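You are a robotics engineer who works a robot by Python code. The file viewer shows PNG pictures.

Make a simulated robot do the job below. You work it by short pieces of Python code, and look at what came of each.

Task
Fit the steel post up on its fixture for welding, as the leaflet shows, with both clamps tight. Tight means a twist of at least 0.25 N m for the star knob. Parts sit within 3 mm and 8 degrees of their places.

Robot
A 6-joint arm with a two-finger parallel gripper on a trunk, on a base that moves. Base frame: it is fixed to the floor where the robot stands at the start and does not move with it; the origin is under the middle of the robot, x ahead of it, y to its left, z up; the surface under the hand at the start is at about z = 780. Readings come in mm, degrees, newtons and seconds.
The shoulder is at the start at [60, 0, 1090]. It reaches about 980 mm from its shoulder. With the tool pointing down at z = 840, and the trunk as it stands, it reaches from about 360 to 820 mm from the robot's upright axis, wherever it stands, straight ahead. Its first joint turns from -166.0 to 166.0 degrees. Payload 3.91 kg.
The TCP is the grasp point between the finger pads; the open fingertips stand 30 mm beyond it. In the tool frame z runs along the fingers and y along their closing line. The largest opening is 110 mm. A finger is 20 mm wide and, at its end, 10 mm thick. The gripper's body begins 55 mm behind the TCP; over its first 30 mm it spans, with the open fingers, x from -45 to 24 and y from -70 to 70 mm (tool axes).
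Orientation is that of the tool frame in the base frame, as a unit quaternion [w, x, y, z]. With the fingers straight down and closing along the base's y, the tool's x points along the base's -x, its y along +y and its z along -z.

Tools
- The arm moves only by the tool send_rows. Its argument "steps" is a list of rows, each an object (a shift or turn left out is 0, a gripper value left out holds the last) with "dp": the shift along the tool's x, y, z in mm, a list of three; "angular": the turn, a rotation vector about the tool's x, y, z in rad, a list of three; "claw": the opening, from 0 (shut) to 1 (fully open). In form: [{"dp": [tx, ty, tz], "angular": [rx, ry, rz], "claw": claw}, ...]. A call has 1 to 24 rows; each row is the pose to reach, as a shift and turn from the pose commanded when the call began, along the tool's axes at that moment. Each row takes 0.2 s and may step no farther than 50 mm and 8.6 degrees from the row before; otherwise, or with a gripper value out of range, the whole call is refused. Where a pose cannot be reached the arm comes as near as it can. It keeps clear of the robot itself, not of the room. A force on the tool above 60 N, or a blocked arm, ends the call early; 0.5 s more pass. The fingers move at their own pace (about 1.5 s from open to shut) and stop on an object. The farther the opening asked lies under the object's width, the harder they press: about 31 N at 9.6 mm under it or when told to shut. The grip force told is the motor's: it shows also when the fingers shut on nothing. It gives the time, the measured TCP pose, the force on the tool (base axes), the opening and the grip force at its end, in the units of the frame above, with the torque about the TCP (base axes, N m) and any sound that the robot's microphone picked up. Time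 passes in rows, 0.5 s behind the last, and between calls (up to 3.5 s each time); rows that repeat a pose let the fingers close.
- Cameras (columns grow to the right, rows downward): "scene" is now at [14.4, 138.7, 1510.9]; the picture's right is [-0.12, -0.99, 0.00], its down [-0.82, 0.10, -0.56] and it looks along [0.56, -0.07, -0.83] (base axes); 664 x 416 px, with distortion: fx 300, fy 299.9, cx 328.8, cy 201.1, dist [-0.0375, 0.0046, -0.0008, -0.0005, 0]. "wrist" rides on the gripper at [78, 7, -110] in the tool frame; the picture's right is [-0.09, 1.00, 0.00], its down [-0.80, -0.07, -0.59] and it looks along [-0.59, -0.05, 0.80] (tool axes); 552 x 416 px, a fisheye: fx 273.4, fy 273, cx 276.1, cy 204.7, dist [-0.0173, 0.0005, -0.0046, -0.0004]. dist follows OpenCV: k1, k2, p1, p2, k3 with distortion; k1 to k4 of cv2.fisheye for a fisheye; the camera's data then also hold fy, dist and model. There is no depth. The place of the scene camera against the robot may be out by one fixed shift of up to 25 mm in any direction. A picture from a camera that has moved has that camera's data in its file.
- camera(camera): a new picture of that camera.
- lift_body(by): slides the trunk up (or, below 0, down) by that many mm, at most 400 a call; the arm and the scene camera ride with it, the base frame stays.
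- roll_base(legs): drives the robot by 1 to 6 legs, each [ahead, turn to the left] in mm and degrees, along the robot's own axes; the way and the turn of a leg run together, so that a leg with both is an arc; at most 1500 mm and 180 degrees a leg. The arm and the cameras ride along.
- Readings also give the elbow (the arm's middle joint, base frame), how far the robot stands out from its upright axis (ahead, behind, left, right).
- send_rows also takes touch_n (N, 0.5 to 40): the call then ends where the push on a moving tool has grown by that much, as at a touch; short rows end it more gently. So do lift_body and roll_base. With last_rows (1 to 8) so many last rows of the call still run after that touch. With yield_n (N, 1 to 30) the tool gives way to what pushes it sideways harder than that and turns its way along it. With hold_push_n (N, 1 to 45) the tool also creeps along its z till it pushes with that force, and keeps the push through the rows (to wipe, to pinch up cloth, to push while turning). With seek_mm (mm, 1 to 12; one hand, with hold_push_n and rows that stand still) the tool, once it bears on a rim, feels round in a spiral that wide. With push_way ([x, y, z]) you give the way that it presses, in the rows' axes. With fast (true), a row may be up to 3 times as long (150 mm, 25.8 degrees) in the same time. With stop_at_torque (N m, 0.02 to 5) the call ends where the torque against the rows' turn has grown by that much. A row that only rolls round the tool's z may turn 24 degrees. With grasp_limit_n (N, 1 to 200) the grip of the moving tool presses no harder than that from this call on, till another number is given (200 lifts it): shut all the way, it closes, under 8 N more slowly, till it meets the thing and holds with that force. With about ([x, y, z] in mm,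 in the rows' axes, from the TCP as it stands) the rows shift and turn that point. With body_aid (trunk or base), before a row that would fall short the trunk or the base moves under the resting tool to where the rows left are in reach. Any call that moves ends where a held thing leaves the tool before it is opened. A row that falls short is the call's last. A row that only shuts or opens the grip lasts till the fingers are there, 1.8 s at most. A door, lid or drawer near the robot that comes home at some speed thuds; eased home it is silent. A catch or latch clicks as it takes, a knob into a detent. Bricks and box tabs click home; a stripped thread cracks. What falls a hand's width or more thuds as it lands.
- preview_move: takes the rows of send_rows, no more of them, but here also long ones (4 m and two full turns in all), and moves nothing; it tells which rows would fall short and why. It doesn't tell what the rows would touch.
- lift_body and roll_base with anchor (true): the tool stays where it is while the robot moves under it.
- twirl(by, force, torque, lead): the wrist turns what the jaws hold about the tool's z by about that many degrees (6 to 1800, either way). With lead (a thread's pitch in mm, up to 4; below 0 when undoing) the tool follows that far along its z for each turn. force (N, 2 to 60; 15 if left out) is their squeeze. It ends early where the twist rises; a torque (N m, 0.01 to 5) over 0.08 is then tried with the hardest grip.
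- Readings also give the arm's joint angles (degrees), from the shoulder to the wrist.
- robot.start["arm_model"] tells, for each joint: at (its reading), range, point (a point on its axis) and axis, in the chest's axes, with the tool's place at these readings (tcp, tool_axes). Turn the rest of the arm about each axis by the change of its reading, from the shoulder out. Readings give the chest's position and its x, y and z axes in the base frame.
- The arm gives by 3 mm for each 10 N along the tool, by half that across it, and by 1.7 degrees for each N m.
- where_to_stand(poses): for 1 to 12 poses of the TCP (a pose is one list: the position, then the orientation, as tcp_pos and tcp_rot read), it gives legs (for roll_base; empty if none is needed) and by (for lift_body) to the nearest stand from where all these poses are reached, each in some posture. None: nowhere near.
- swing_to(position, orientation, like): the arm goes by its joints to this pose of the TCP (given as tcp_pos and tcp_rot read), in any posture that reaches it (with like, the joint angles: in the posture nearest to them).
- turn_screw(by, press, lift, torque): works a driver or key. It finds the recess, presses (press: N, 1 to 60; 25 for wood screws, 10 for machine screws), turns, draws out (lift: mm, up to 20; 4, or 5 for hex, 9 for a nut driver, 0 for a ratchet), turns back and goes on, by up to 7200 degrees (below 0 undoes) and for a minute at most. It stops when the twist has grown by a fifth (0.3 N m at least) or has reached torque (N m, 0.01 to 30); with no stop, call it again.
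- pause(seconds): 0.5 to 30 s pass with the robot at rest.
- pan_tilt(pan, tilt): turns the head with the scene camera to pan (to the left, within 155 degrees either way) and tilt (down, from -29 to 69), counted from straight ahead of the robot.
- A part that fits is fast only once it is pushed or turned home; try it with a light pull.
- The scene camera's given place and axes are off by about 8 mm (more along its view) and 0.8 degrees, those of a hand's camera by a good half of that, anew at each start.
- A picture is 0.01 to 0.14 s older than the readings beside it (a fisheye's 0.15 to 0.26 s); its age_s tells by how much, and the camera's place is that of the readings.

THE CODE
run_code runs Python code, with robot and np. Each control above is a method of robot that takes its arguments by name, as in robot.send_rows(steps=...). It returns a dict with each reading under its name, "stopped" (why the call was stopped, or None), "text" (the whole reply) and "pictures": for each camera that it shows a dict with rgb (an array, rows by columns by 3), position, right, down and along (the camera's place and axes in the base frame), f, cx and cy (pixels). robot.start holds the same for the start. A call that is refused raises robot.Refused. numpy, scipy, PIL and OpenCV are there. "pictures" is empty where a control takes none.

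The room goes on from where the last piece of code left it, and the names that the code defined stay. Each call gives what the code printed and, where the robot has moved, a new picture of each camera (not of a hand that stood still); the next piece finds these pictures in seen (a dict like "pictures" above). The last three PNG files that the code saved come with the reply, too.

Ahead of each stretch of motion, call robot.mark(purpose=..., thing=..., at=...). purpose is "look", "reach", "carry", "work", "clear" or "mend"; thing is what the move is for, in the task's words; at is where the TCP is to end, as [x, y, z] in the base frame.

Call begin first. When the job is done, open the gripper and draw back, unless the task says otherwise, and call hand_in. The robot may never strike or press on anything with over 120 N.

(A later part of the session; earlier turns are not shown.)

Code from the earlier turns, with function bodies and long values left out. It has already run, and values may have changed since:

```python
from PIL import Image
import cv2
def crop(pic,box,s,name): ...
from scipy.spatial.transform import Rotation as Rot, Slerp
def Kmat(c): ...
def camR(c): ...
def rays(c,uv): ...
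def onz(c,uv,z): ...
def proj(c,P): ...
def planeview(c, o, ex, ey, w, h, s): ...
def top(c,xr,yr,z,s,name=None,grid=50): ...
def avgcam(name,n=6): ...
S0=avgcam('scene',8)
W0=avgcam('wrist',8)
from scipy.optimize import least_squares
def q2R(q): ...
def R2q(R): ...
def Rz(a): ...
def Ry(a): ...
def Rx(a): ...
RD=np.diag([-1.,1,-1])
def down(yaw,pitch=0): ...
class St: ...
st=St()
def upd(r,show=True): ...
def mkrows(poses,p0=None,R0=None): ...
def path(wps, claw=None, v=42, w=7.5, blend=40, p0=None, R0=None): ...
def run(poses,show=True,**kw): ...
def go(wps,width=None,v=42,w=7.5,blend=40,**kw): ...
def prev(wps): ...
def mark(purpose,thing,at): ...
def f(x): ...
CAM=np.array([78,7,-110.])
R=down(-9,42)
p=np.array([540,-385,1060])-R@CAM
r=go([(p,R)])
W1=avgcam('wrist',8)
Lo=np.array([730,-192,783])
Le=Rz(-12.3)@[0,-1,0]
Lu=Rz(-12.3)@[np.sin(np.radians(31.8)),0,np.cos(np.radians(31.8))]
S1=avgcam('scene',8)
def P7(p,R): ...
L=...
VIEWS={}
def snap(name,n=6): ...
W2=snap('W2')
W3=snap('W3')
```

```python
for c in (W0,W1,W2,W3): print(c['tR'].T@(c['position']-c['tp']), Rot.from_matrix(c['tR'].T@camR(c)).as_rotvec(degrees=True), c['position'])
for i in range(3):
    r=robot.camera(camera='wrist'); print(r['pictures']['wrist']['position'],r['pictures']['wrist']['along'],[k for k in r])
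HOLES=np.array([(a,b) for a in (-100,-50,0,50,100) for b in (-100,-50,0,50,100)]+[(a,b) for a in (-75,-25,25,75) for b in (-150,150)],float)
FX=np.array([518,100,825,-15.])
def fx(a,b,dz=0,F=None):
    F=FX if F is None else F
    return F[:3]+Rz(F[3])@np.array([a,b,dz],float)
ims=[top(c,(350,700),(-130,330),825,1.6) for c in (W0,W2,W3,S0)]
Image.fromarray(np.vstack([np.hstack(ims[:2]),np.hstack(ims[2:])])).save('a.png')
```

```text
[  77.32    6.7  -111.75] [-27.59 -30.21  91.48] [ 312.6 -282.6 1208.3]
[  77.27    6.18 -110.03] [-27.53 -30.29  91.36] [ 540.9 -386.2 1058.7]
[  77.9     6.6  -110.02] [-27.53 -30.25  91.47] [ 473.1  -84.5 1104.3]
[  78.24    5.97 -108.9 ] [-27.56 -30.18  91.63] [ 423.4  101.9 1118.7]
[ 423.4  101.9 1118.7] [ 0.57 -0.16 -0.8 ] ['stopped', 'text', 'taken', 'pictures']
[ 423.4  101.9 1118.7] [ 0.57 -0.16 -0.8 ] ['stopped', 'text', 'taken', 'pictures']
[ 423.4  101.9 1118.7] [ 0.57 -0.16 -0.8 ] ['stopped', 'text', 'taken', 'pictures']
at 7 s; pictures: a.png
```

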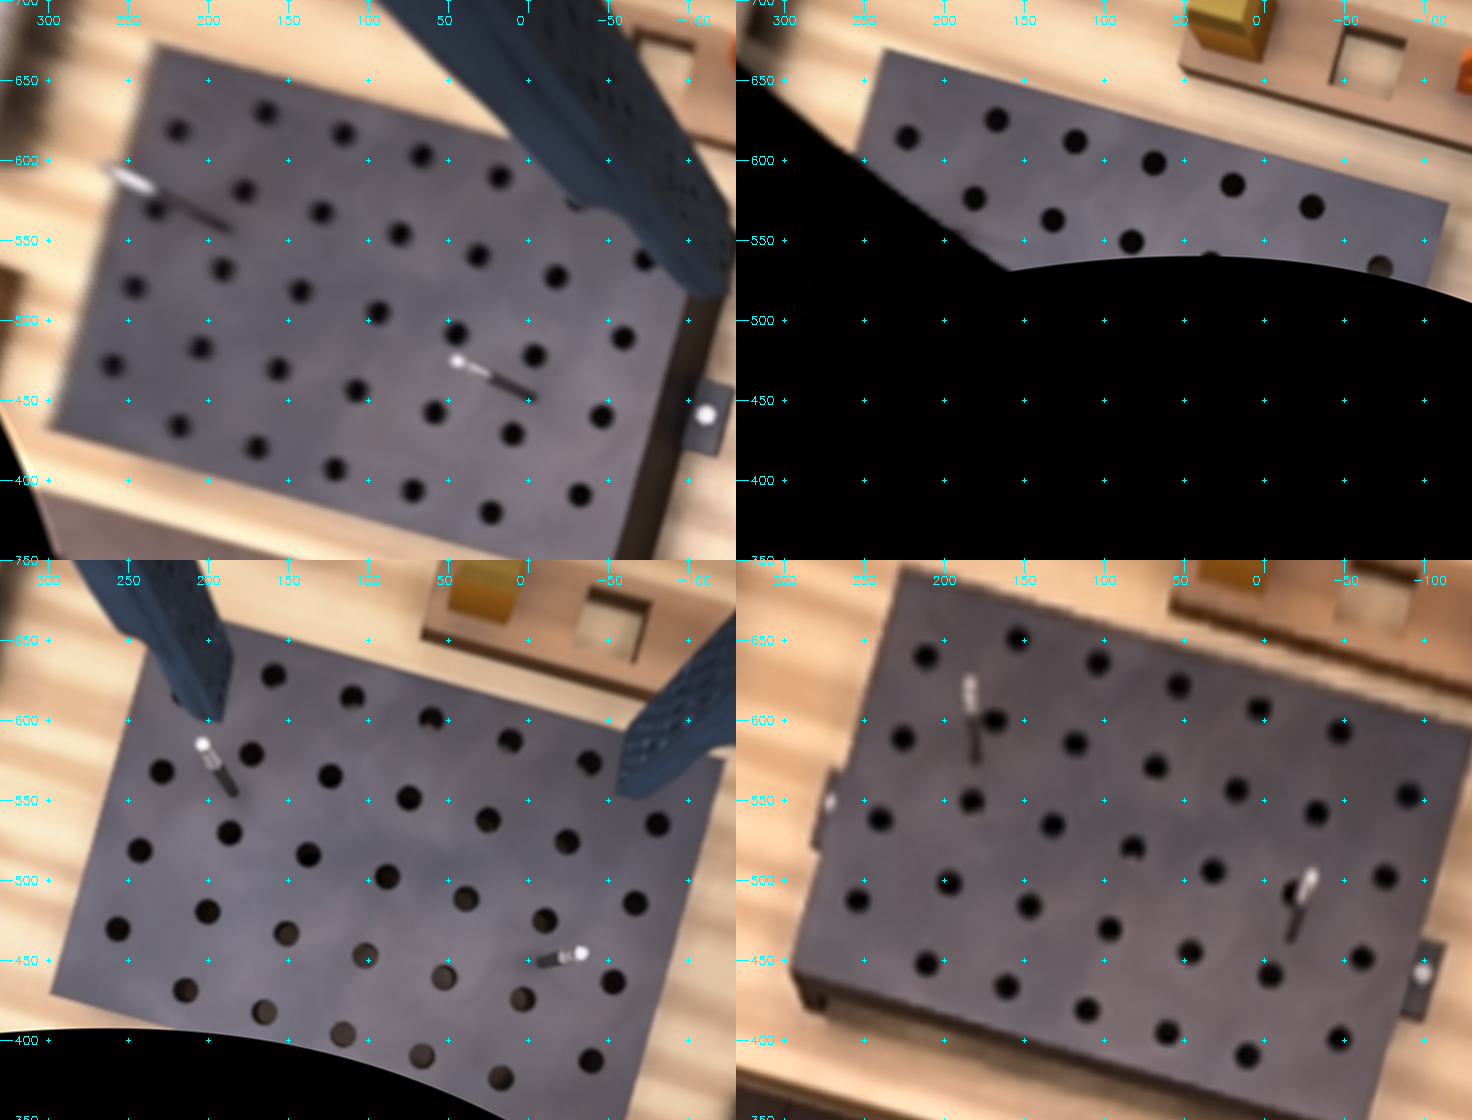

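```python
from scipy import ndimage as ndi
def gray(c): return c['rgb'].astype(np.float32).mean(2)
def samp(g,uv): return ndi.map_coordinates(g,[uv[:,1],uv[:,0]],order=1,mode='constant',cval=np.nan)
def circ(c,P,rad,search=8,sign=1,g=None,span=3.0):
    # dark (sign=1) disc in a level plane near P; returns centre, radius, rms
    g=gray(c) if g is None else g
    P=np.array(P,float); th=np.linspace(0,2*np.pi,36,endpoint=False); E=np.c_[np.cos(th),np.sin(th),0*th]
    if search:
        d=np.arange(-search,search+.1,1.); D=np.array([(a,b,0) for a in d for b in d])
        vi=samp(g,proj(c,(P+D[:,None]+E[None]*rad*.6).reshape(-1,3))).reshape(len(D),-1)
        vo=samp(g,proj(c,(P+D[:,None]+E[None]*rad*1.4).reshape(-1,3))).reshape(len(D),-1)
        sc=sign*(vo-vi); sc=sc.mean(1)-0.7*sc.std(1)
        if np.all(np.isnan(sc)) or np.nanmax(sc)<8: return None
        P=P+D[np.nanargmax(sc)]
    for it in range(3):
        rr=np.linspace(rad-span,rad+span,25)
        v=samp(g,proj(c,(P+E[:,None]*rr[None,:,None]).reshape(-1,3))).reshape(36,-1)
        if np.isnan(v).any(): return None
        dv=np.maximum(sign*np.diff(v,axis=1),0)**2; rm=(rr[1:]+rr[:-1])/2
        re=(dv*rm).sum(1)/np.maximum(dv.sum(1),1e-6)
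        A=np.c_[E[:,:2],np.ones(36)]; x=np.linalg.lstsq(A,re,rcond=None)[0]; P=P+[x[0],x[1],0]
    return P,x[2],np.std(A@x-re)
def holes(c,F,search=8,maxrms=0.35):
    out=[]
    for h in HOLES:
        q=circ(c,fx(h[0],h[1],0,F),7.8,search)
        if q and q[2]<maxrms and abs(q[1]-7.8)<1: out.append((h[0],h[1],*proj(c,q[0])[0],q[1],q[2]))
    return np.array(out)
def setpose(c,pos,R):
    d=dict(c); d['position']=np.array(pos); d['right'],d['down'],d['along']=R[:,0],R[:,1],R[:,2]; return d
def pert(c,x): 
    R=camR(c); return setpose(c,c['position']+R@x[:3],R@Rot.from_rotvec(x[3:6],degrees=True).as_matrix())
def pnp(c,H,F):
    P=np.array([fx(h[0],h[1],0,F) for h in H])
    s=least_squares(lambda x:(proj(pert(c,x),P)-H[:,2:4]).ravel(),np.zeros(6),loss='soft_l1',f_scale=0.3)
    return pert(c,s.x),s.x,np.sqrt(np.mean(s.fun**2))
FX=np.array([502,90,828,-15.4])
OBS={}
for n in ('W0','W2','W3'):
    H=holes(VIEWS[n],FX); OBS[n]=H; d,x,e=pnp(VIEWS[n],H,FX); print(n,len(H),H[:,4].mean(),x,e)
H=holes(S0,FX+[16,-8,0,0]); OBS['S0']=H; d,x,e=pnp(S0,H,FX); print('S0',len(H),x,e)
def f(x):
    out=[x[4:7]/3*0.3,x[7:10]/0.3*0.3]
    for i,n in enumerate(('W0','W2','W3')):
        H=OBS[n]; nz=x[10+6*i:16+6*i]; c=pert(pert(VIEWS[n],nz),x[4:10])
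        out+= [(proj(c,[fx(h[0],h[1],0,x[:4]) for h in H])-H[:,2:4]).ravel(),nz[:3]/0.5*0.3,nz[3:]/0.08*0.3]
    return np.concatenate(out)
s=least_squares(f,np.r_[FX,np.zeros(24)]); print(s.x[:4],s.x[4:10],s.x[10:].reshape(3,6),np.sqrt(np.mean(s.fun**2)))
print(np.sqrt(np.diag(np.linalg.inv(s.jac.T@s.jac)))[:10]*.3)
```

```text
W0 30 7.230833240474995 [ 0.13 -2.64  4.84 -0.01  0.32  0.11] 0.03689567770445099
W2 8 7.460733855947108 [-3.   -3.77  4.77 -0.51  0.35  0.25] 0.028047593213590075
W3 30 7.704325976694289 [ 0.74 -1.17  3.67  0.02  0.25 -0.06] 0.075119983749218
S0 32 [-3.49  3.03 23.08 -0.66 -0.15 -0.46] 0.045236566390825274
[500.65  90.44 826.94 -15.2 ] [-0.22 -2.47  4.19 -0.01  0.3  -0.15] [[ 0.24 -0.03  0.11  0.01  0.03  0.03]
 [-0.8   0.29  0.41 -0.07 -0.1   0.  ]
 [ 0.55 -0.32 -0.41  0.05  0.09 -0.04]] 0.11565960615733875
[2.26 2.76 2.11 0.13 2.81 2.1  2.07 0.11 0.1  0.11]
at 7 s; pictures: none, as the robot has not moved
```

```python
FX=s.x[:4].copy(); HE=s.x[4:10].copy()
def zoom(c,box,s,name=None,gam=1.0,step=10,pts=None):
    a=c['rgb'] if isinstance(c,dict) else c
    x0,y0,x1,y1=box
    M=np.array([[s,0,-x0*s],[0,s,-y0*s]],float)
    im=cv2.warpAffine(a,M,(int((x1-x0)*s),int((y1-y0)*s)),flags=cv2.INTER_CUBIC)
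    im=(255*(im/255.)**gam).astype(np.uint8)
    for x in range(int(np.ceil(x0/step)*step),int(x1),step):
        u=int((x-x0)*s); cv2.line(im,(u,0),(u,8),(0,255,0),1); cv2.putText(im,str(x),(u-10,20),0,.35,(0,255,0),1)
    for y in range(int(np.ceil(y0/step)*step),int(y1),step):
        v=int((y-y0)*s); cv2.line(im,(0,v),(8,v),(0,255,0),1); cv2.putText(im,str(y),(10,v+4),0,.35,(0,255,0),1)
    if pts is not None:
        for q in np.array(pts).reshape(-1,2):
            u,v=int(round((q[0]-x0)*s)),int(round((q[1]-y0)*s))
            if 0<=u<im.shape[1]-1 and 0<=v<im.shape[0]-1: im[v:v+2,u:u+2]=(0,255,0)
    if name: Image.fromarray(im).save(name)
    return im
Image.fromarray(np.hstack([zoom(W2,(130,160,210,260),9,gam=.6),zoom(W2,(365,145,445,245),9,gam=.6)])).save('a.png')
S3=avgcam('scene',6)
zoom(S3,(240,250,560,416),4,'b.png')
zoom(S3,(270,60,390,170),8,'c.png')
```

```text
at 7 s; pictures: a.png, b.png, c.png
```

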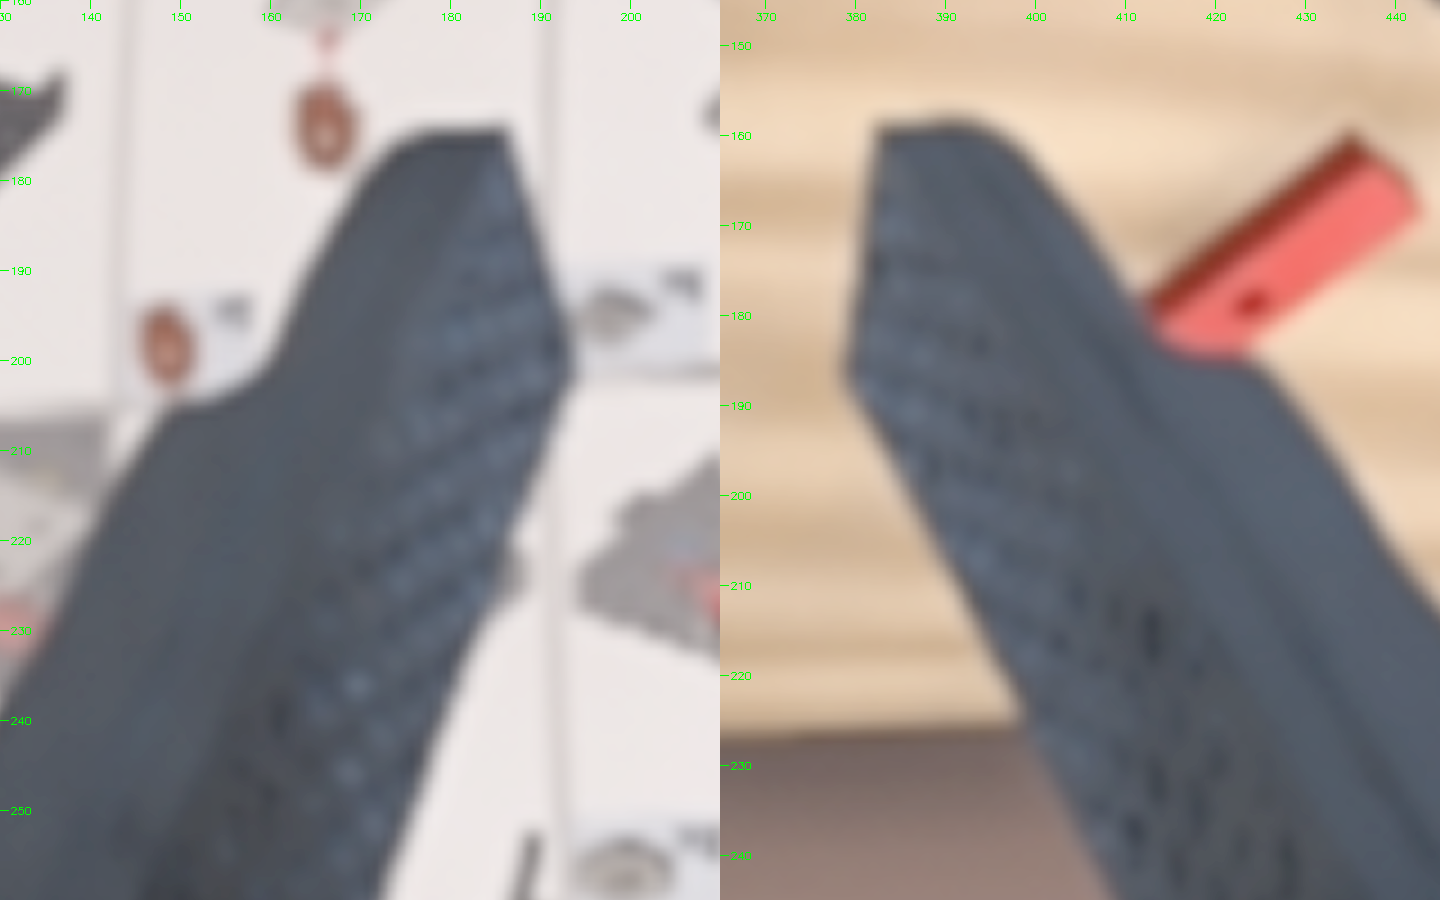

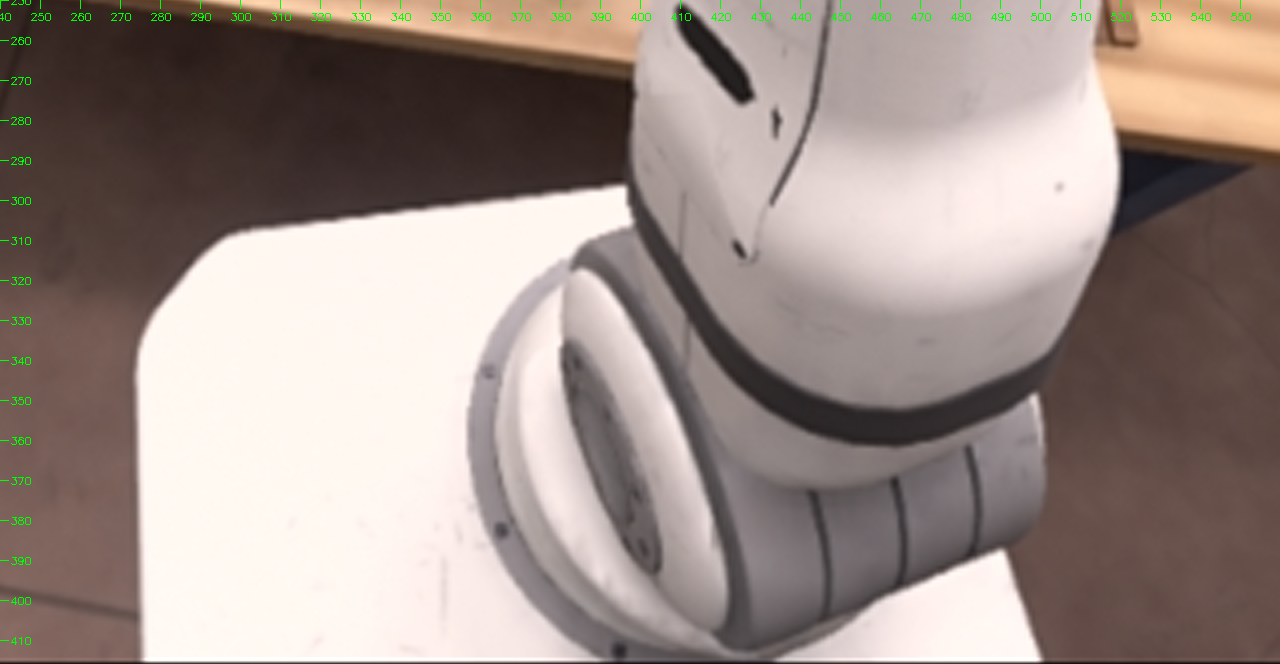

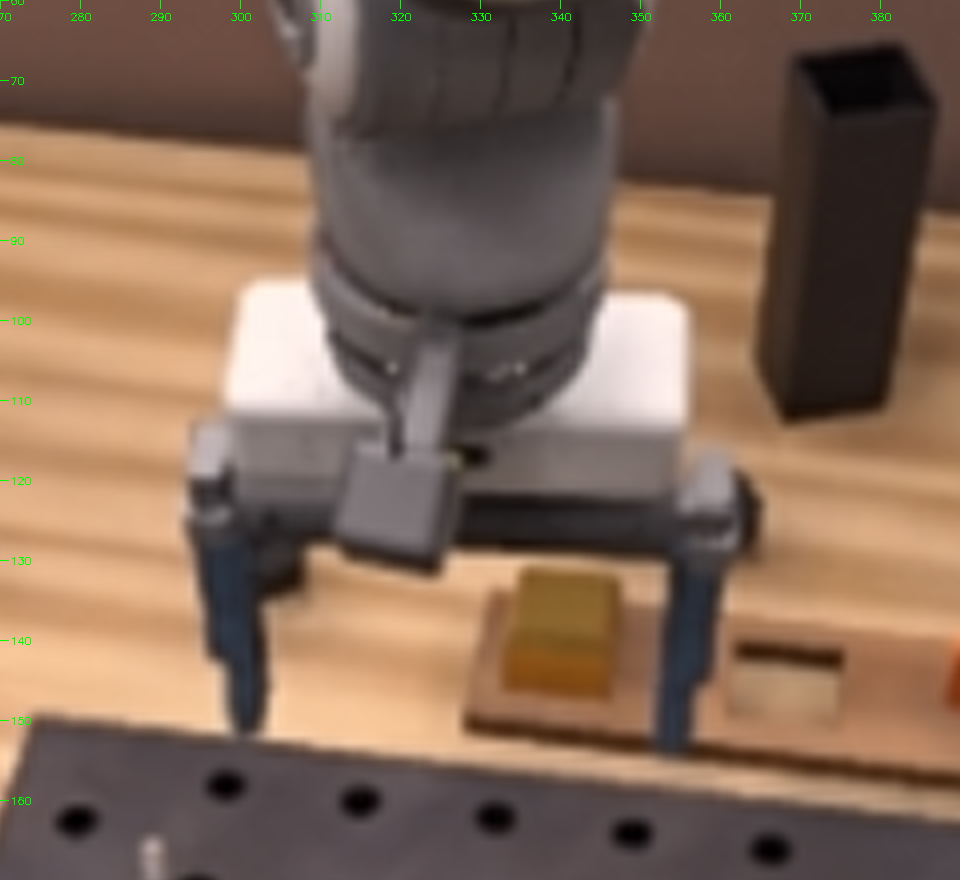

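```python
def nominal():
    vs=list(VIEWS.values())
    return np.mean([c['tR'].T@(c['position']-c['tp']) for c in vs],0), Rot.from_matrix(np.array([c['tR'].T@camR(c) for c in vs])).mean().as_matrix()
CP,CR=nominal(); CP[1]=max(CP[1],6.55); print(CP)
def toolcam(c,he=None): return pert(setpose(c,CP,CR),HE if he is None else he)
FP=np.array([[10,-55,30],[-10,-55,30],[10,55,30],[-10,55,30.]]); FU=np.array([(186.4,174.0),(194.2,201.3),(382.2,158.3),(378.3,187.3)])
print(proj(toolcam(W2,np.zeros(6)),FP)-FU, proj(toolcam(W2),FP)-FU)
def onplane(c,uv,ax,val):
    r=rays(c,uv); o=np.array(c['position'],float); return o+r*((val-o[ax])/r[:,ax])[:,None]
print(onplane(toolcam(W2),np.r_[FU[:2],[(172.2,260)]],1,-55),onplane(toolcam(W2),np.r_[FU[2:],[(408.8,245)]],1,55))
def f2(x): return np.r_[f(x),(proj(toolcam(W2,x[4:10]),FP)-FU).ravel()*0.5]
s=least_squares(f2,np.r_[FX,np.zeros(24)]); print(s.x[:4],s.x[4:10],s.x[10:].reshape(3,6),s.fun[-8:]*2)
FX=s.x[:4].copy(); HE=s.x[4:10].copy()
print(onplane(toolcam(W2),np.r_[FU[:2],[(172.2,260)]],1,-55),onplane(toolcam(W2),np.r_[FU[2:],[(408.8,245)]],1,55))
S0c,SX,e=pnp(S0,OBS['S0'],FX); print(SX,S0c['position'])
for z in (880,900,930): print(z,onz(S0c,[(274,340),(297,308),(396,296),(275.5,415),(491,388),(500.5,415)],z)[:,:2].round().tolist())
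E=onz(S0c,[(82,219),(590,291),(300,255.5),(396,266.5)],780); print(E, E@Rz(FX[3]))
```

```text
[  77.68    6.55 -110.18]
[[ -2.22 -10.7 ]
 [ -2.02 -10.5 ]
 [-12.59  -9.48]
 [-11.39  -9.32]] [[ -5.64  -7.89]
 [ -5.13  -7.13]
 [-10.92  -6.41]
 [-10.14  -5.68]]
[[  1.73 -55.    34.89]
 [-18.72 -55.    34.46]
 [-18.66 -55.   -17.02]] [[ 14.91  55.    12.43]
 [ -2.71  55.    12.48]
 [ -1.79  55.   -32.66]]
[499.11  85.91 821.37 -15.28] [-5.13 -6.69  8.16  0.04  0.29 -0.06] [[ 0.35 -0.13  0.05  0.02  0.04  0.01]
 [-0.92 -0.05  0.09 -0.01 -0.09 -0.03]
 [ 0.59  0.21 -0.13 -0.02  0.09 -0.06]] [-0.19 -1.35  0.47 -0.07 -0.22  0.2  -0.26  1.09]
[[  9.27 -55.    29.73]
 [ -9.54 -55.    29.29]
 [ -9.45 -55.   -18.21]] [[ 10.28  55.    29.7 ]
 [ -9.12  55.    29.84]
 [ -8.22  55.   -19.7 ]]
[ 1.97  8.7  27.23 -0.66 -0.22 -0.57] [  22.29  135.73 1483.51]
880 [[125.0, 225.0], [179.0, 179.0], [180.0, -20.0], [8.0, 225.0], [1.0, -148.0], [-39.0, -149.0]]
900 [[122.0, 222.0], [174.0, 178.0], [174.0, -14.0], [8.0, 222.0], [2.0, -138.0], [-37.0, -139.0]]
930 [[116.0, 218.0], [166.0, 176.0], [167.0, -7.0], [9.0, 218.0], [3.0, -124.0], [-33.0, -125.0]]
[[ 505.54  766.01  780.  ]
 [ 157.78 -517.19  780.  ]
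 [ 333.2   171.52  780.  ]
 [ 276.97  -62.26  780.  ]] [[ 285.87  872.14  780.  ]
 [ 288.46 -457.36  780.  ]
 [ 276.24  253.25  780.  ]
 [ 283.59   12.91  780.  ]]
at 7 s; pictures: none, as the robot has not moved
```

```python
def cal(c):
    # mean of the two pose readings, with the hand-eye offset
    R1=camR(c); R2=c['tR']@CR; R=Rot.from_matrix(np.array([R1,R2])).mean().as_matrix()
    return pert(setpose(c,(c['position']+c['tp']+c['tR']@CP)/2,R),HE)
C={n:pnp(VIEWS[n],OBS[n],FX)[0] for n in ('W0','W3')}; C['W2']=cal(W2); C['S0']=S0c; C['W1']=cal(W1)
def tri(*obs):
    A=np.zeros((3,3));b=np.zeros(3)
    for c,uv in obs:
        r=rays(c,[uv])[0]; M=np.eye(3)-np.outer(r,r); A+=M; b+=M@c['position']
    P=np.linalg.solve(A,b)
    s=least_squares(lambda P:np.concatenate([proj(c,P)[0]-uv for c,uv in obs]),P)
    return s.x,np.abs(s.fun).max()
YB=FX[3]
def B(P): return np.array(P)@Rz(YB)      # base -> bench axes
def Bi(P): return np.array(P,float)@Rz(YB).T
def btop(c,ur,vr,z,s,name=None,grid=20,gam=1.):
    d=setpose(c,B(c['position']),Rz(YB).T@camR(c)); d['rgb']=(255*(c['rgb']/255.)**gam).astype(np.uint8)
    return top(d,ur,vr,z,s,name,grid)
def save(name,*ims,v=False):
    if v:
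        w=max(i.shape[1] for i in ims); o=np.vstack([np.pad(i,((0,0),(0,w-i.shape[1]),(0,0))) for i in ims])
    else:
        h=max(i.shape[0] for i in ims); o=np.hstack([np.pad(i,((0,h-i.shape[0]),(0,0),(0,0))) for i in ims])
    if name: Image.fromarray(o).save(name)
    return o
save('a.png',zoom(W2,(285,130,365,280),7,gam=.6),zoom(S0,(325,55,415,165),9,gam=.6))
save('b.png',zoom(W2,(20,0,195,105),7,gam=.7),zoom(W0,(190,100,365,195),7,gam=.7),v=True)
save('c.png',zoom(W3,(450,25,552,230),5,gam=.8),zoom(S0,(140,120,280,230),8,gam=.8))
print(B(FX[:3]))
```

```text
[458.85 214.37 821.37]
at 7 s; pictures: a.png, b.png, c.png
```

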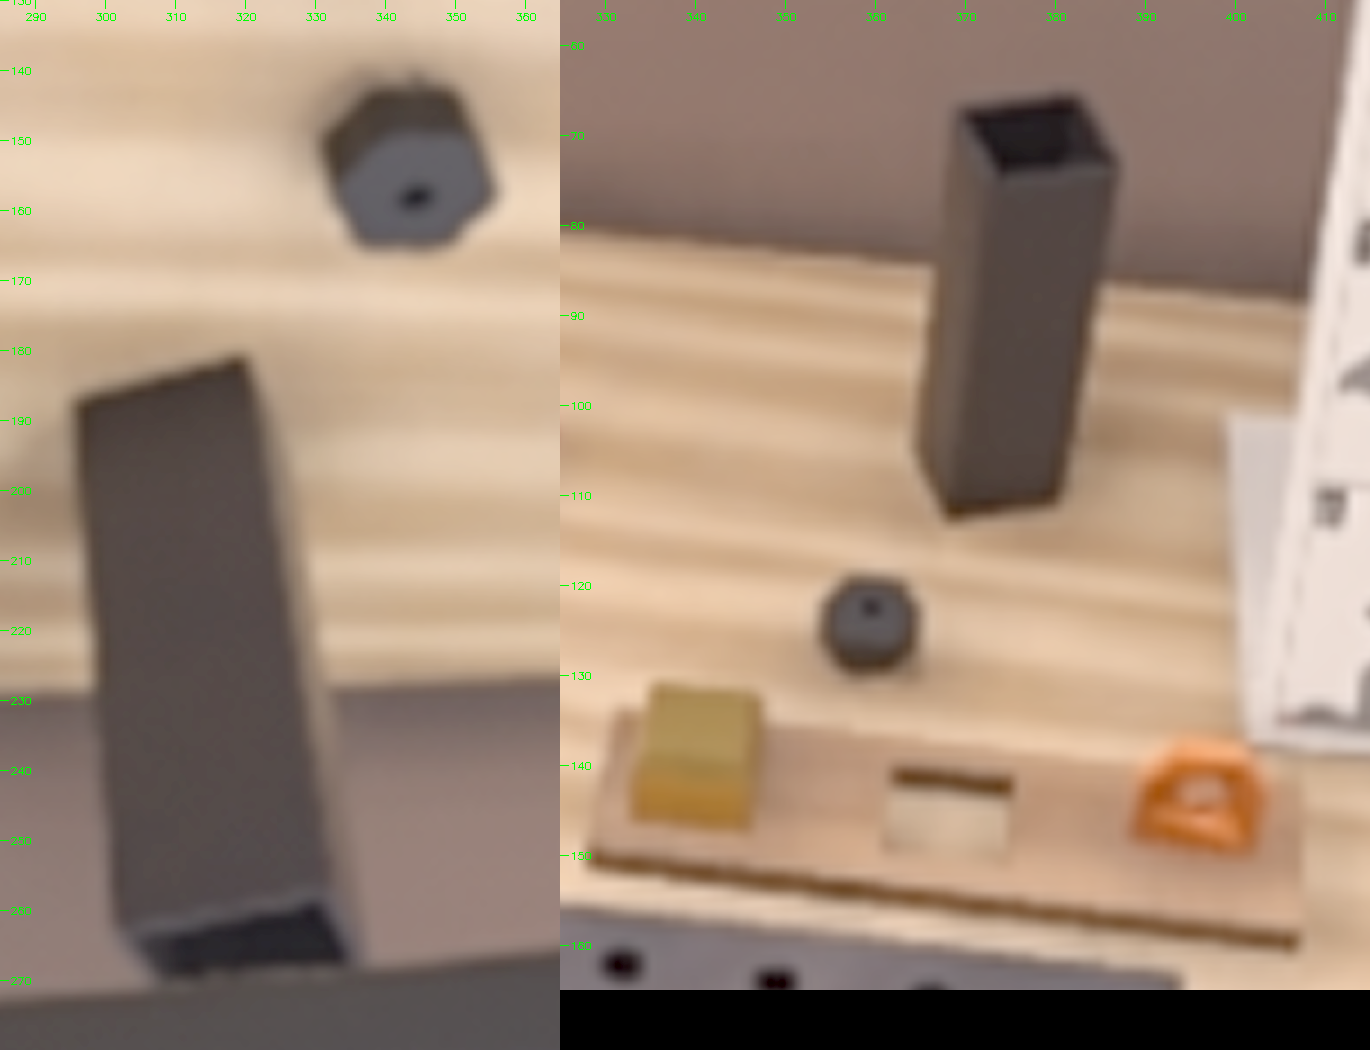

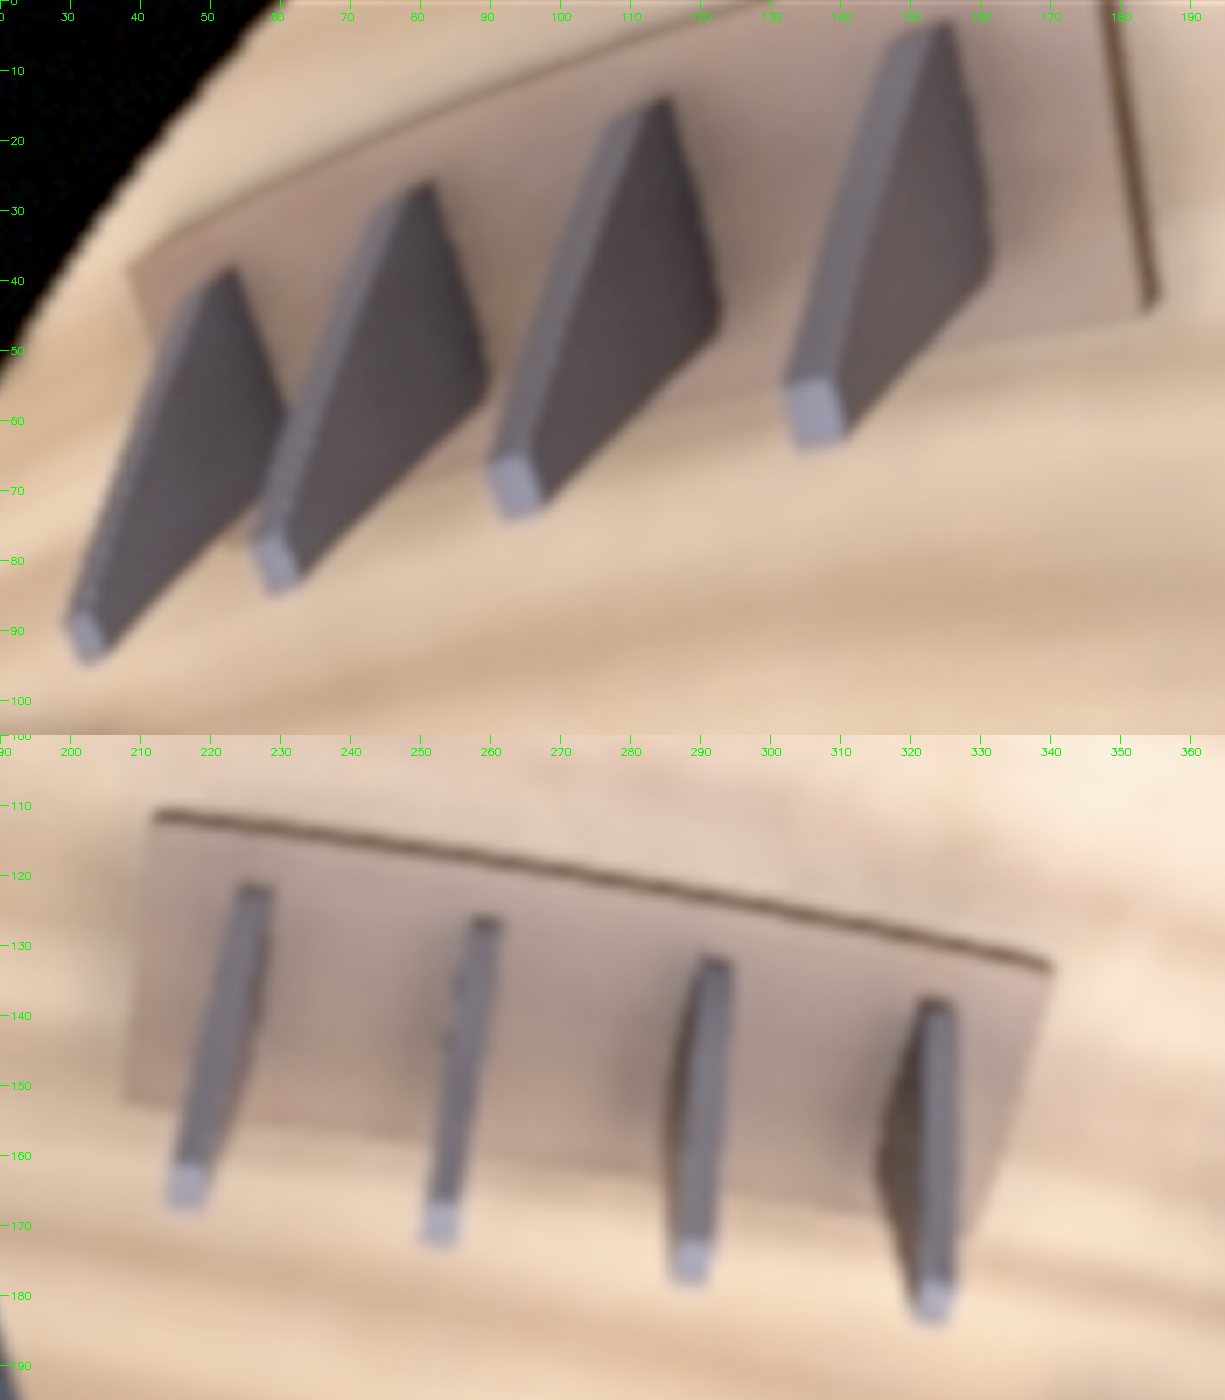

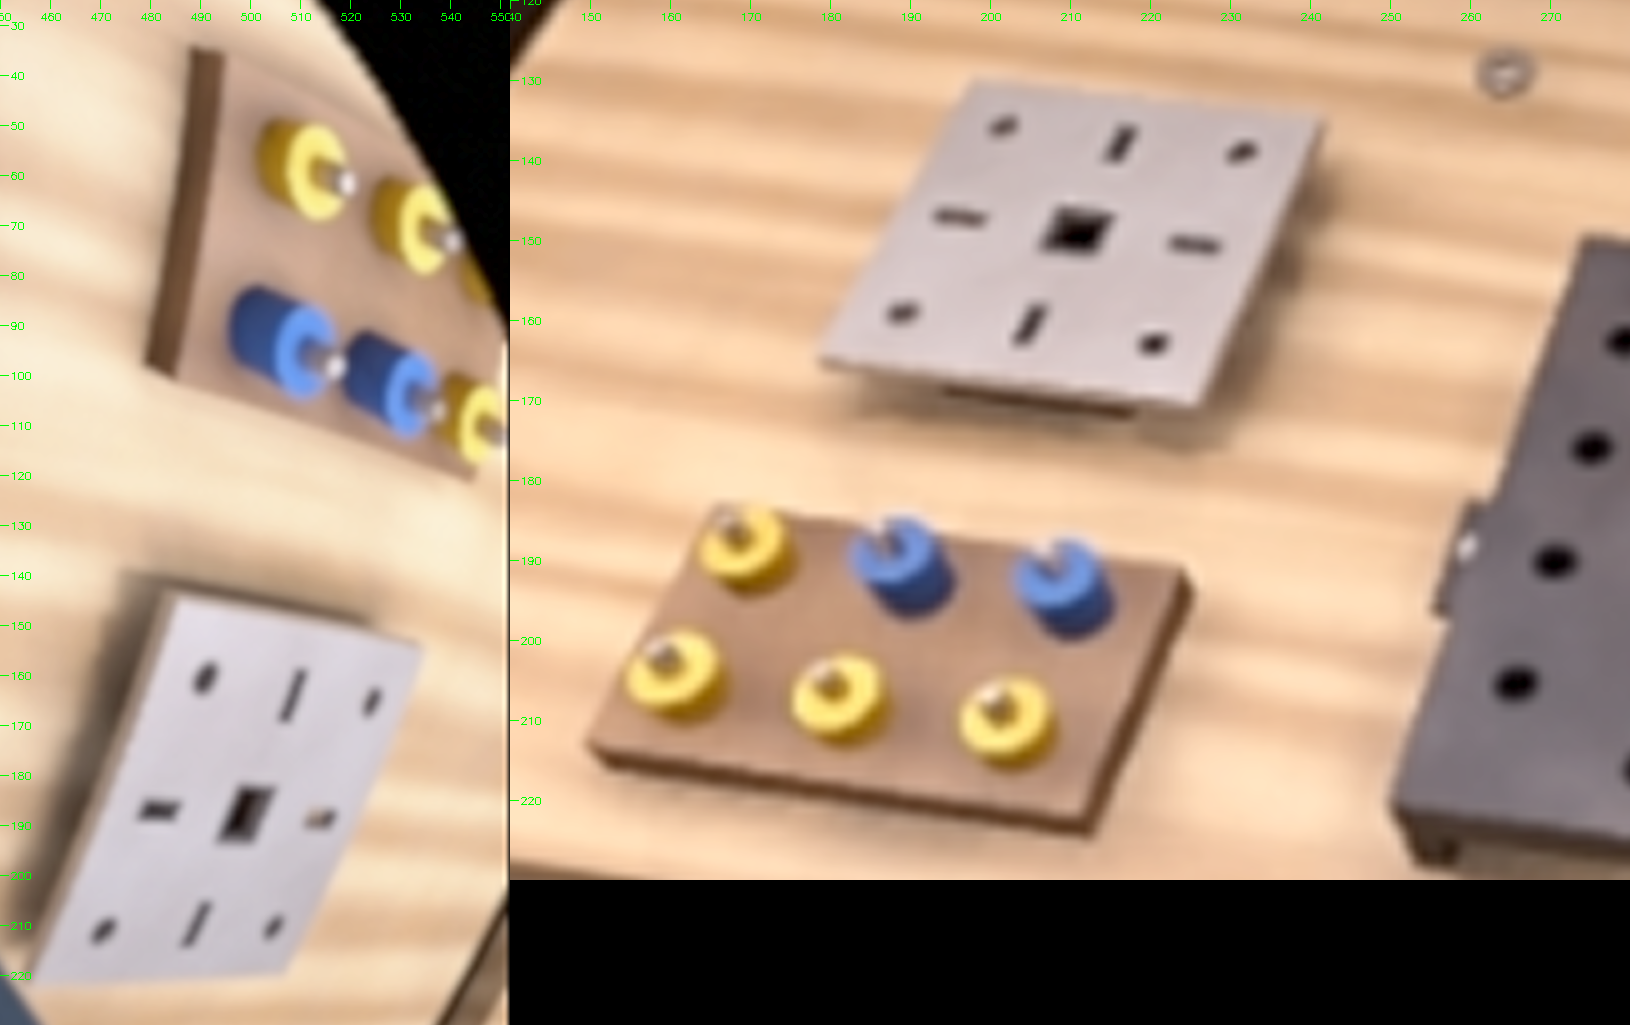

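```python
def T(label,*obs):
    P,e=tri(*[(C[n],np.array(uv)) for n,uv in obs]); print(label,P,'bench',B(P),'err %.2f'%e); return P
a=T('tube bot FL',('W2',(320,180.5)),('S0',(368,112.8))); b=T('tube bot FR',('W2',(295.5,187)),('S0',(380.5,111)))
print(np.linalg.norm(a-b),np.degrees(np.arctan2(*(a-b)[[1,0]]))-90)
T('tube top FL',('W2',(332,256.5)),('S0',(373,75))); T('tube top FR',('W2',(301.5,262)),('S0',(387,73.5)))
T('knob R',('W2',(344.3,158)),('S0',(359.5,122.4)))
T('knob L',('W2',(454,140)),('W3',(351.5,253)))
for i,(u2,u0) in enumerate([((136.3,59.2),(323.2,181)),((93.6,69.5),(288.8,175.3)),((59.4,80.4),(252.8,169.8)),((32.3,90.8),(216.7,164.4))]): T('gusset top %d'%i,('W2',u2),('W0',u0))
T('gus0 back bot',('W2',(162,38.5)),('W3',(94.5,180)))
T('rack corner',('W2',(37.7,38)),('W0',(211.5,112.2)))
T('rack corner',('W2',(183,45)),('W0',(329,171.5)))
for l,u3,u0 in [('plate hole FR',(491,160.5),(220.4,163)),('FL',(524.4,165.2),(189,159)),('BR',(470.7,211),(231.5,139)),('BL',(504.7,210.4),(201.7,135.6)),('centre',(499.2,187.8),(210.9,148.7)),('corner FR',(485.3,145),(226,170.5)),('corner FL',(534.7,155.5),(178.2,164.7)),('pin y0 tip',(519.3,61.5),(199.7,206.6)),('pin y0 top',(513.2,59.3),(201.6,209.4)),('blue0 tip',(517,98.2),(206.2,188.3)),('blue0 top',(511,95.3),(208.2,192))]: T(l,('W3',u3),('S0',u0))
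T('washer2',('W0',(177.5,105.5)),('W3',(9.8,159.5)))
T('washer1',('W2',(497.8,137.8)),('S0',(264.4,129.2)))
T('cap',('W0',(350,41)),('W3',(59,58.3)))
T('stud R',('W0',(467,136.7)),('W3',(168.8,98)))
T('stud L',('W3',(390.3,147.6)),('S0',(289,165.6)))
AM=robot.start['arm_model']
def fk(q):
    p=np.array(AM['tcp']);R=np.array(AM['tool_axes']).T
    for i in (6,5,4,3,1,0):
        Q=Rot.from_rotvec(np.array(AM['axis'][i])*np.radians(q[i]-AM['at'][i])).as_matrix(); o=np.array(AM['point'][i]); p=o+Q@(p-o); R=Q@R
    return p,R
for e in (2,10,20,30,140,145,147):
    q=[0,0,0,e,0,0,0]; p,R=fk(q); print(e,np.linalg.norm(p-R[:,2]*205-[60,0,0]))
```

```text
tube bot FL [843.47 -99.09 778.98] bench [839.77 126.63 778.98] err 0.59
tube bot FR [ 846.35 -144.28  781.19] bench [854.46  83.79 781.19] err 0.46
45.34035981667055 3.643473097287611
tube top FL [849.33 -98.6  923.97] bench [845.31 128.64 923.97] err 0.58
tube top FR [ 858.15 -146.41  921.36] bench [866.41  84.85 921.36] err 0.35
knob R [774.39 -54.74 801.7 ] bench [761.45 151.21 801.7 ] err 0.26
knob L [771.84 135.25 801.48] bench [708.94 333.82 801.48] err 0.03
gusset top 0 [ 523.94 -234.21  857.25] bench [567.13 -87.9  857.25] err 0.28
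gusset top 1 [ 509.66 -284.16  858.4 ] bench [ 566.52 -139.85  858.4 ] err 0.30
gusset top 2 [ 495.73 -334.19  859.04] bench [ 566.26 -191.78  859.04] err 0.27
gusset top 3 [ 481.59 -384.08  859.61] bench [ 565.76 -243.63  859.61] err 0.34
gus0 back bot [ 528.18 -234.16  785.26] bench [571.21 -86.74 785.26] err 0.80
rack corner [ 423.16 -394.83  792.21] bench [ 512.23 -269.39  792.21] err 0.27
rack corner [ 547.77 -212.9   787.8 ] bench [584.5  -61.07 787.8 ] err 0.24
plate hole FR [643.33 388.19 805.95] bench [518.33 543.97 805.95] err 0.01
FL [668.68 483.84 807.26] bench [517.59 642.91 807.26] err 0.15
BR [739.69 361.73 806.24] bench [618.25 543.82 806.24] err 0.20
BL [765.93 458.12 806.56] bench [618.18 643.73 806.56] err 0.25
centre [703.42 421.95 807.54] bench [567.41 592.37 807.54] err 0.20
corner FR [612.48 369.36 806.54] bench [493.53 517.67 806.54] err 0.22
corner FL [654.46 515.23 804.51] bench [495.6  669.45 804.51] err 0.45
pin y0 tip [480.15 422.82 823.2 ] bench [351.79 534.38 823.2 ] err 0.18
pin y0 top [480.06 422.59 809.9 ] bench [351.77 534.13 809.9 ] err 0.10
blue0 tip [532.02 408.78 831.56] bench [405.53 534.5  831.56] err 0.26
blue0 top [532.25 409.07 817.13] bench [405.67 534.85 817.13] err 0.39
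washer2 [ 406.18 -453.1   777.92] bench [ 511.2  -330.08  777.92] err 0.07
washer1 [802.92 263.24 779.32] bench [705.2  465.48 779.32] err 0.05
cap [ 327.17 -181.46  796.04] bench [363.42 -88.86 796.04] err 0.13
stud R [447.61  -9.12 873.1 ] bench [434.2  109.13 873.1 ] err 0.23
stud L [550.05 180.39 875.56] bench [483.09 318.93 875.56] err 0.13
2 771.4381677543099
10 773.8913814669129
20 771.6639433204332
30 763.5723269381884
140 335.55941574215706
145 304.9554625777032
147 292.55761445781394
at 7 s; pictures: none, as the robot has not moved
```

```python
mark('reach','stand at the bench',st.p)
r=upd(robot.roll_base(legs=[[0,55],[92,0],[36,-70.4]],anchor=True)); print(r['text'])
print(B(r['chest position']))
W4=snap('W4'); H=holes(cal(W4),FX,12); OBS['W4']=H; d,x,e=pnp(cal(W4),H,FX); print(len(H),x,e, d['position']-cal(W4)['position'])
```

```text
t 27.3 p [ 501.    81.7 1010.2] ypr [-9.98  0.11 -0.01] F [-1.0, 0.7, 0.3] M [-0.03, -0.03, -0.01] w 110.1 g 0.2 stop None
time_s: 27.3
tcp_pos: [501.0, 81.7, 1010.2]
tcp_rot: [-0.001, 0.087, 0.996, 0.0]
force: [-1.0, 0.7, 0.3]
moment: [-0.03, -0.03, -0.01]
width: 110.1
grasp_force: 0.2
joint angles: [-17.4, 8.7, 0.0, 132.7, 0.0, 38.8, 12.0]
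elbow: [240.4, 70.8, 1480.5]
trunk travel left (down, up): [-515.0, 95.0]
robot x, y, heading: [84.9, 87.5, -15.4]
stands out: [458.0, 260.0, 263.0, 263.0]
chest position: [85.7, 84.4, 1089.9]
chest axes: [[0.9643, -0.2648, -0.0002], [0.2648, 0.9643, 0.0], [0.0002, 0.0, 1.0]]
head pan, tilt: [-7.1, 55.6]
[  60.44  104.   1089.9 ]
29 [ 1.22 -1.18 -0.71  0.2  -0.23  0.49] 0.06705154295723519 [-1.01  1.53 -0.12]
at 27 s; pictures: scene, wrist
```

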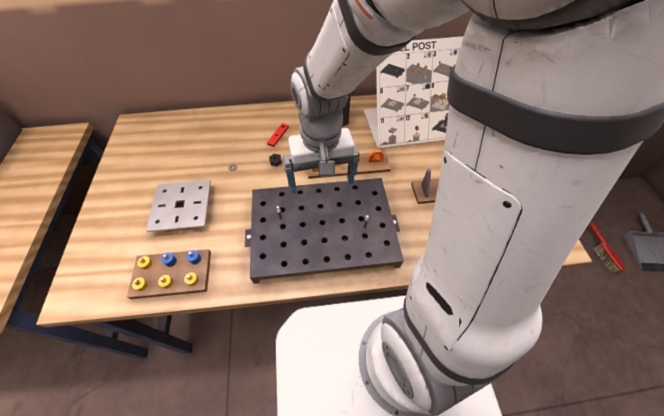

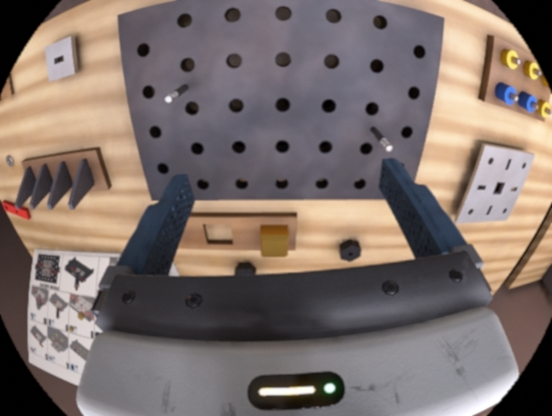

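```python
def rmix(Ra,Rb,k): return Ra@Rot.from_rotvec(Rot.from_matrix(Ra.T@Rb).as_rotvec()*k).as_matrix()
def D(yaw=0,pitch=0): return down(YB+yaw,pitch)
def ypr(R): return Rot.from_matrix(Rz(-YB)@R@RD.T).as_euler('ZYX',degrees=True)
def upd(r,show=True,tgt=None):
    st.r=r; st.mp=np.array(r['tcp_pos'],float); st.mR=q2R(r['tcp_rot'])
    if tgt is not None and np.linalg.norm(tgt[0]-st.mp)<6:
        st.p=tgt[0]+0.3*(st.mp-tgt[0]); st.R=rmix(tgt[1],st.mR,0.3)
    else: st.p,st.R=st.mp.copy(),st.mR.copy()
    if show:
        print('t',r['time_s'],'bench',B(st.mp),'ypr',ypr(st.mR),'F',B(r['force']),'M',B(r['moment']),'w',r['width'],'g',r['grasp_force'],'stop',r['stopped'],'' if tgt is None else 'err %s'%B(st.mp-tgt[0]))
        ex=[l for l in r['text'].split('\n') if not any(l.startswith(k) for k in ['time_s','tcp_','force:','moment:','width','grasp_force','joint','elbow','trunk travel','robot x','stands out','chest','head pan'])]
        if ex: print('  ',ex)
    return r
def run(poses,show=True,**kw):
    p0,R0=st.p,st.R
    n=len(poses); m=int(np.ceil(n/24)); k=int(np.ceil(n/m))
    for i in range(0,n,k):
        ch=poses[i:i+k]
        r=robot.send_rows(steps=mkrows(ch,p0,R0),**kw)
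        p0,R0=ch[-1][0],ch[-1][1]
        free=not r['stopped'] and not any(a in kw for a in ('hold_push_n','yield_n'))
        upd(r,show and (i+k>=n or r['stopped'] is not None),(p0,R0) if free else None)
        if r['stopped']: break
    return r
def snap(name,n=5):
    c=avgcam('wrist',n); c['tp']=st.mp.copy(); c['tR']=st.mR.copy(); c['ep']=st.p.copy(); c['eR']=st.R.copy(); c['width']=st.r['width']; c['joints']=st.r['joint angles']; VIEWS[name]=c; return c
def bcam(c,p=None,R=None):
    # camera in bench axes from a tool pose (base axes)
    p=c['ep'] if p is None else p; R=c['eR'] if R is None else R
    t=toolcam(c); Rb=Rz(-YB)@R
    return setpose(c,B(p)+Rb@t['position'],Rb@camR(t))
def bgo(wps,width=None,**kw): return go([(Bi(p),R) for p,R in wps],width,**kw)
def bmark(a,b,p): mark(a,b,Bi(p))
def grip(width,**kw):
    p,R=st.p.copy(),st.R.copy()
    r=robot.send_rows(steps=[{'claw':width/110}],**kw); upd(r,True); st.p,st.R=p,R; return r
st.mp,st.mR=st.p.copy(),st.R.copy()
FB=B(FX[:3]); FXB=np.r_[FB,0]
def locate(c,minh=6,search=6,apply=True,use=None):
    b=bcam(c); H=holes(b,FXB,search)
    if use is not None: H=H[[use(h) for h in H]]
    d,x,e=pnp(b,H,FXB)
    res=np.linalg.norm(proj(d,[fx(h[0],h[1],0,FXB) for h in H])-H[:,2:4],axis=1); H=H[res<0.7]
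    d,x,e=pnp(b,H,FXB)
    t=toolcam(c); Rb=camR(d)@camR(t).T; pb=d['position']-Rb@t['position']
    print('locate n',len(H),'rms %.2f'%e,'tcp',pb,'ypr',ypr(Rz(YB)@Rb),'vs est',pb-B(c['ep']),'vs read',pb-B(c['tp']))
    c['H']=H; c['vp']=Bi(pb); c['vR']=Rz(YB)@Rb
    if apply and len(H)>=minh: st.p,st.R=c['vp'].copy(),c['vR'].copy()
    return d
W4['ep'],W4['eR']=st.p.copy(),st.R.copy(); locate(W4)
bmark('reach','yellow pin',[352,534,828])
bgo([([352,534,900],D(0)),([352,534,870],D(0))],44)
c=snap('p0'); b=bcam(c)
save('a.png',top(b,(310,450),(490,690),810,6,grid=20))
```

```text
locate n 29 rms 0.07 tcp [ 459.51  211.77 1009.11] ypr [4.8  0.33 0.19] vs est [-2.26  0.96 -1.09] vs read [-2.26  0.96 -1.09]
t 30.2 bench [351.67 531.22 869.7 ] ypr [ 0.57 -0.13 -0.1 ] F [-0.32  1.16 -1.3 ] M [-0.01 -0.03 -0.02] w 44.2 g 0.1 stop None err [-0.33 -2.78 -0.3 ]
at 30 s; pictures: scene, wrist, a.png
```

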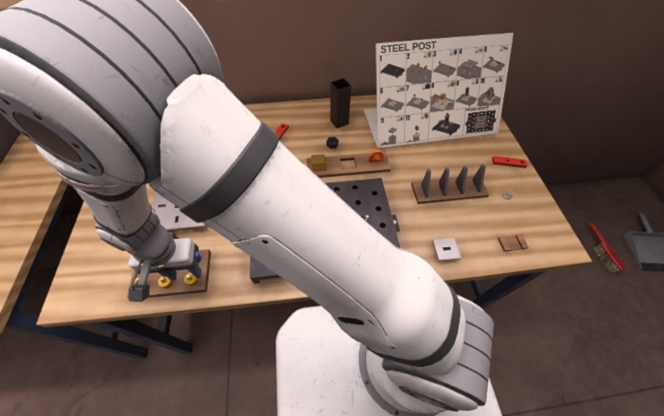

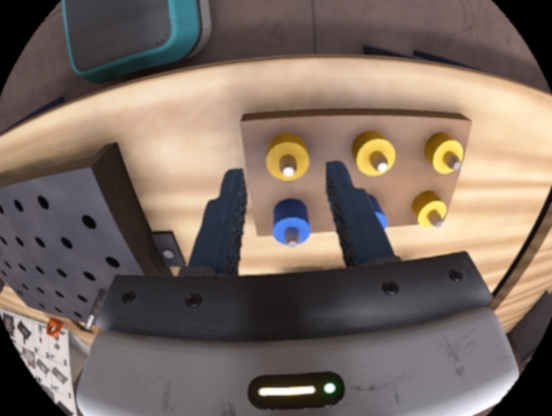

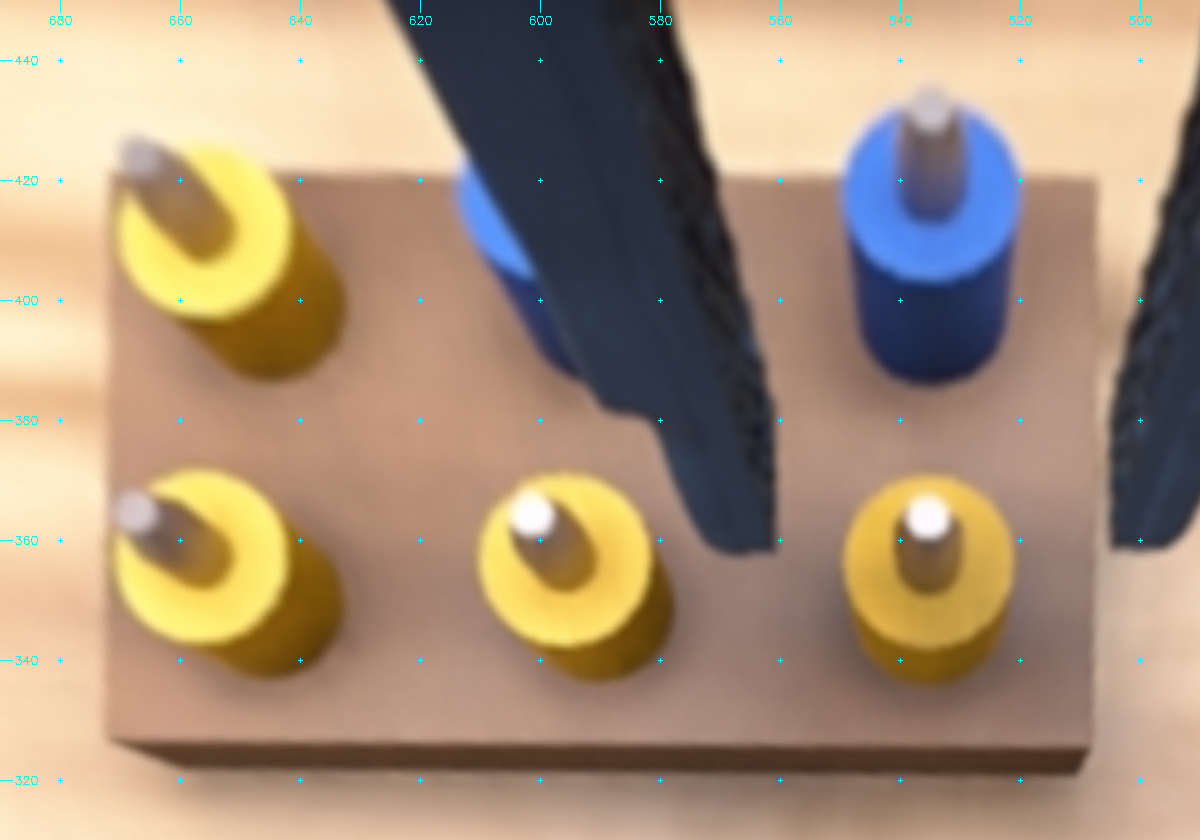

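```python
d=locate(c,apply=False,search=8)
CB={n:setpose(v,B(v['position']),Rz(-YB)@camR(v)) for n,v in C.items()}
CB['p0']=d
def TB(label,*obs):
    P,e=tri(*[(CB[n] if isinstance(n,str) else n,np.array(uv)) for n,uv in obs]); print(label,P,'err %.2f'%e); return P
def px(b,u,v,z): return proj(b,[u,v,z])[0]
for cc in (d,b):
    TB('y0 tip',(cc,px(b,364,535.5,810)),('W3',(519.3,61.5)))
    TB('y0 top',(cc,px(b,356.5,535.3,810)),('W3',(513.2,59.3)))
    TB('b0 top',(cc,px(b,418,534.7,810)),('W3',(511,95.3)))
    TB('b0 tip',(cc,px(b,431.7,534.8,810)),('W3',(517,98.2)))
    TB('rack',(cc,px(b,325.5,508,810)),('W3',(495,36)))
save('a.png',zoom(c,(210,120,370,260),8,gam=.7,pts=proj(toolcam(c),FP*[1,22.1/55,1])))
```

```text
locate n 20 rms 0.04 tcp [348.15 532.41 868.65] ypr [ 0.64 -0.11  0.06] vs est [-3.75 -0.75 -1.26] vs read [-3.52  1.2  -1.05]
y0 tip [352.07 534.72 823.03] err 0.29
y0 top [352.18 534.62 809.73] err 0.37
b0 top [405.86 534.46 818.05] err 0.10
b0 tip [405.5  534.52 831.4 ] err 0.06
rack [327.3  504.67 793.14] err 0.41
y0 tip [354.76 535.09 824.95] err 2.44
y0 top [354.91 534.95 811.51] err 2.45
b0 top [407.31 534.34 820.8 ] err 1.63
b0 tip [406.82 534.43 834.18] err 1.57
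rack [330.32 505.11 793.69] err 1.64
at 30 s; pictures: a.png
```

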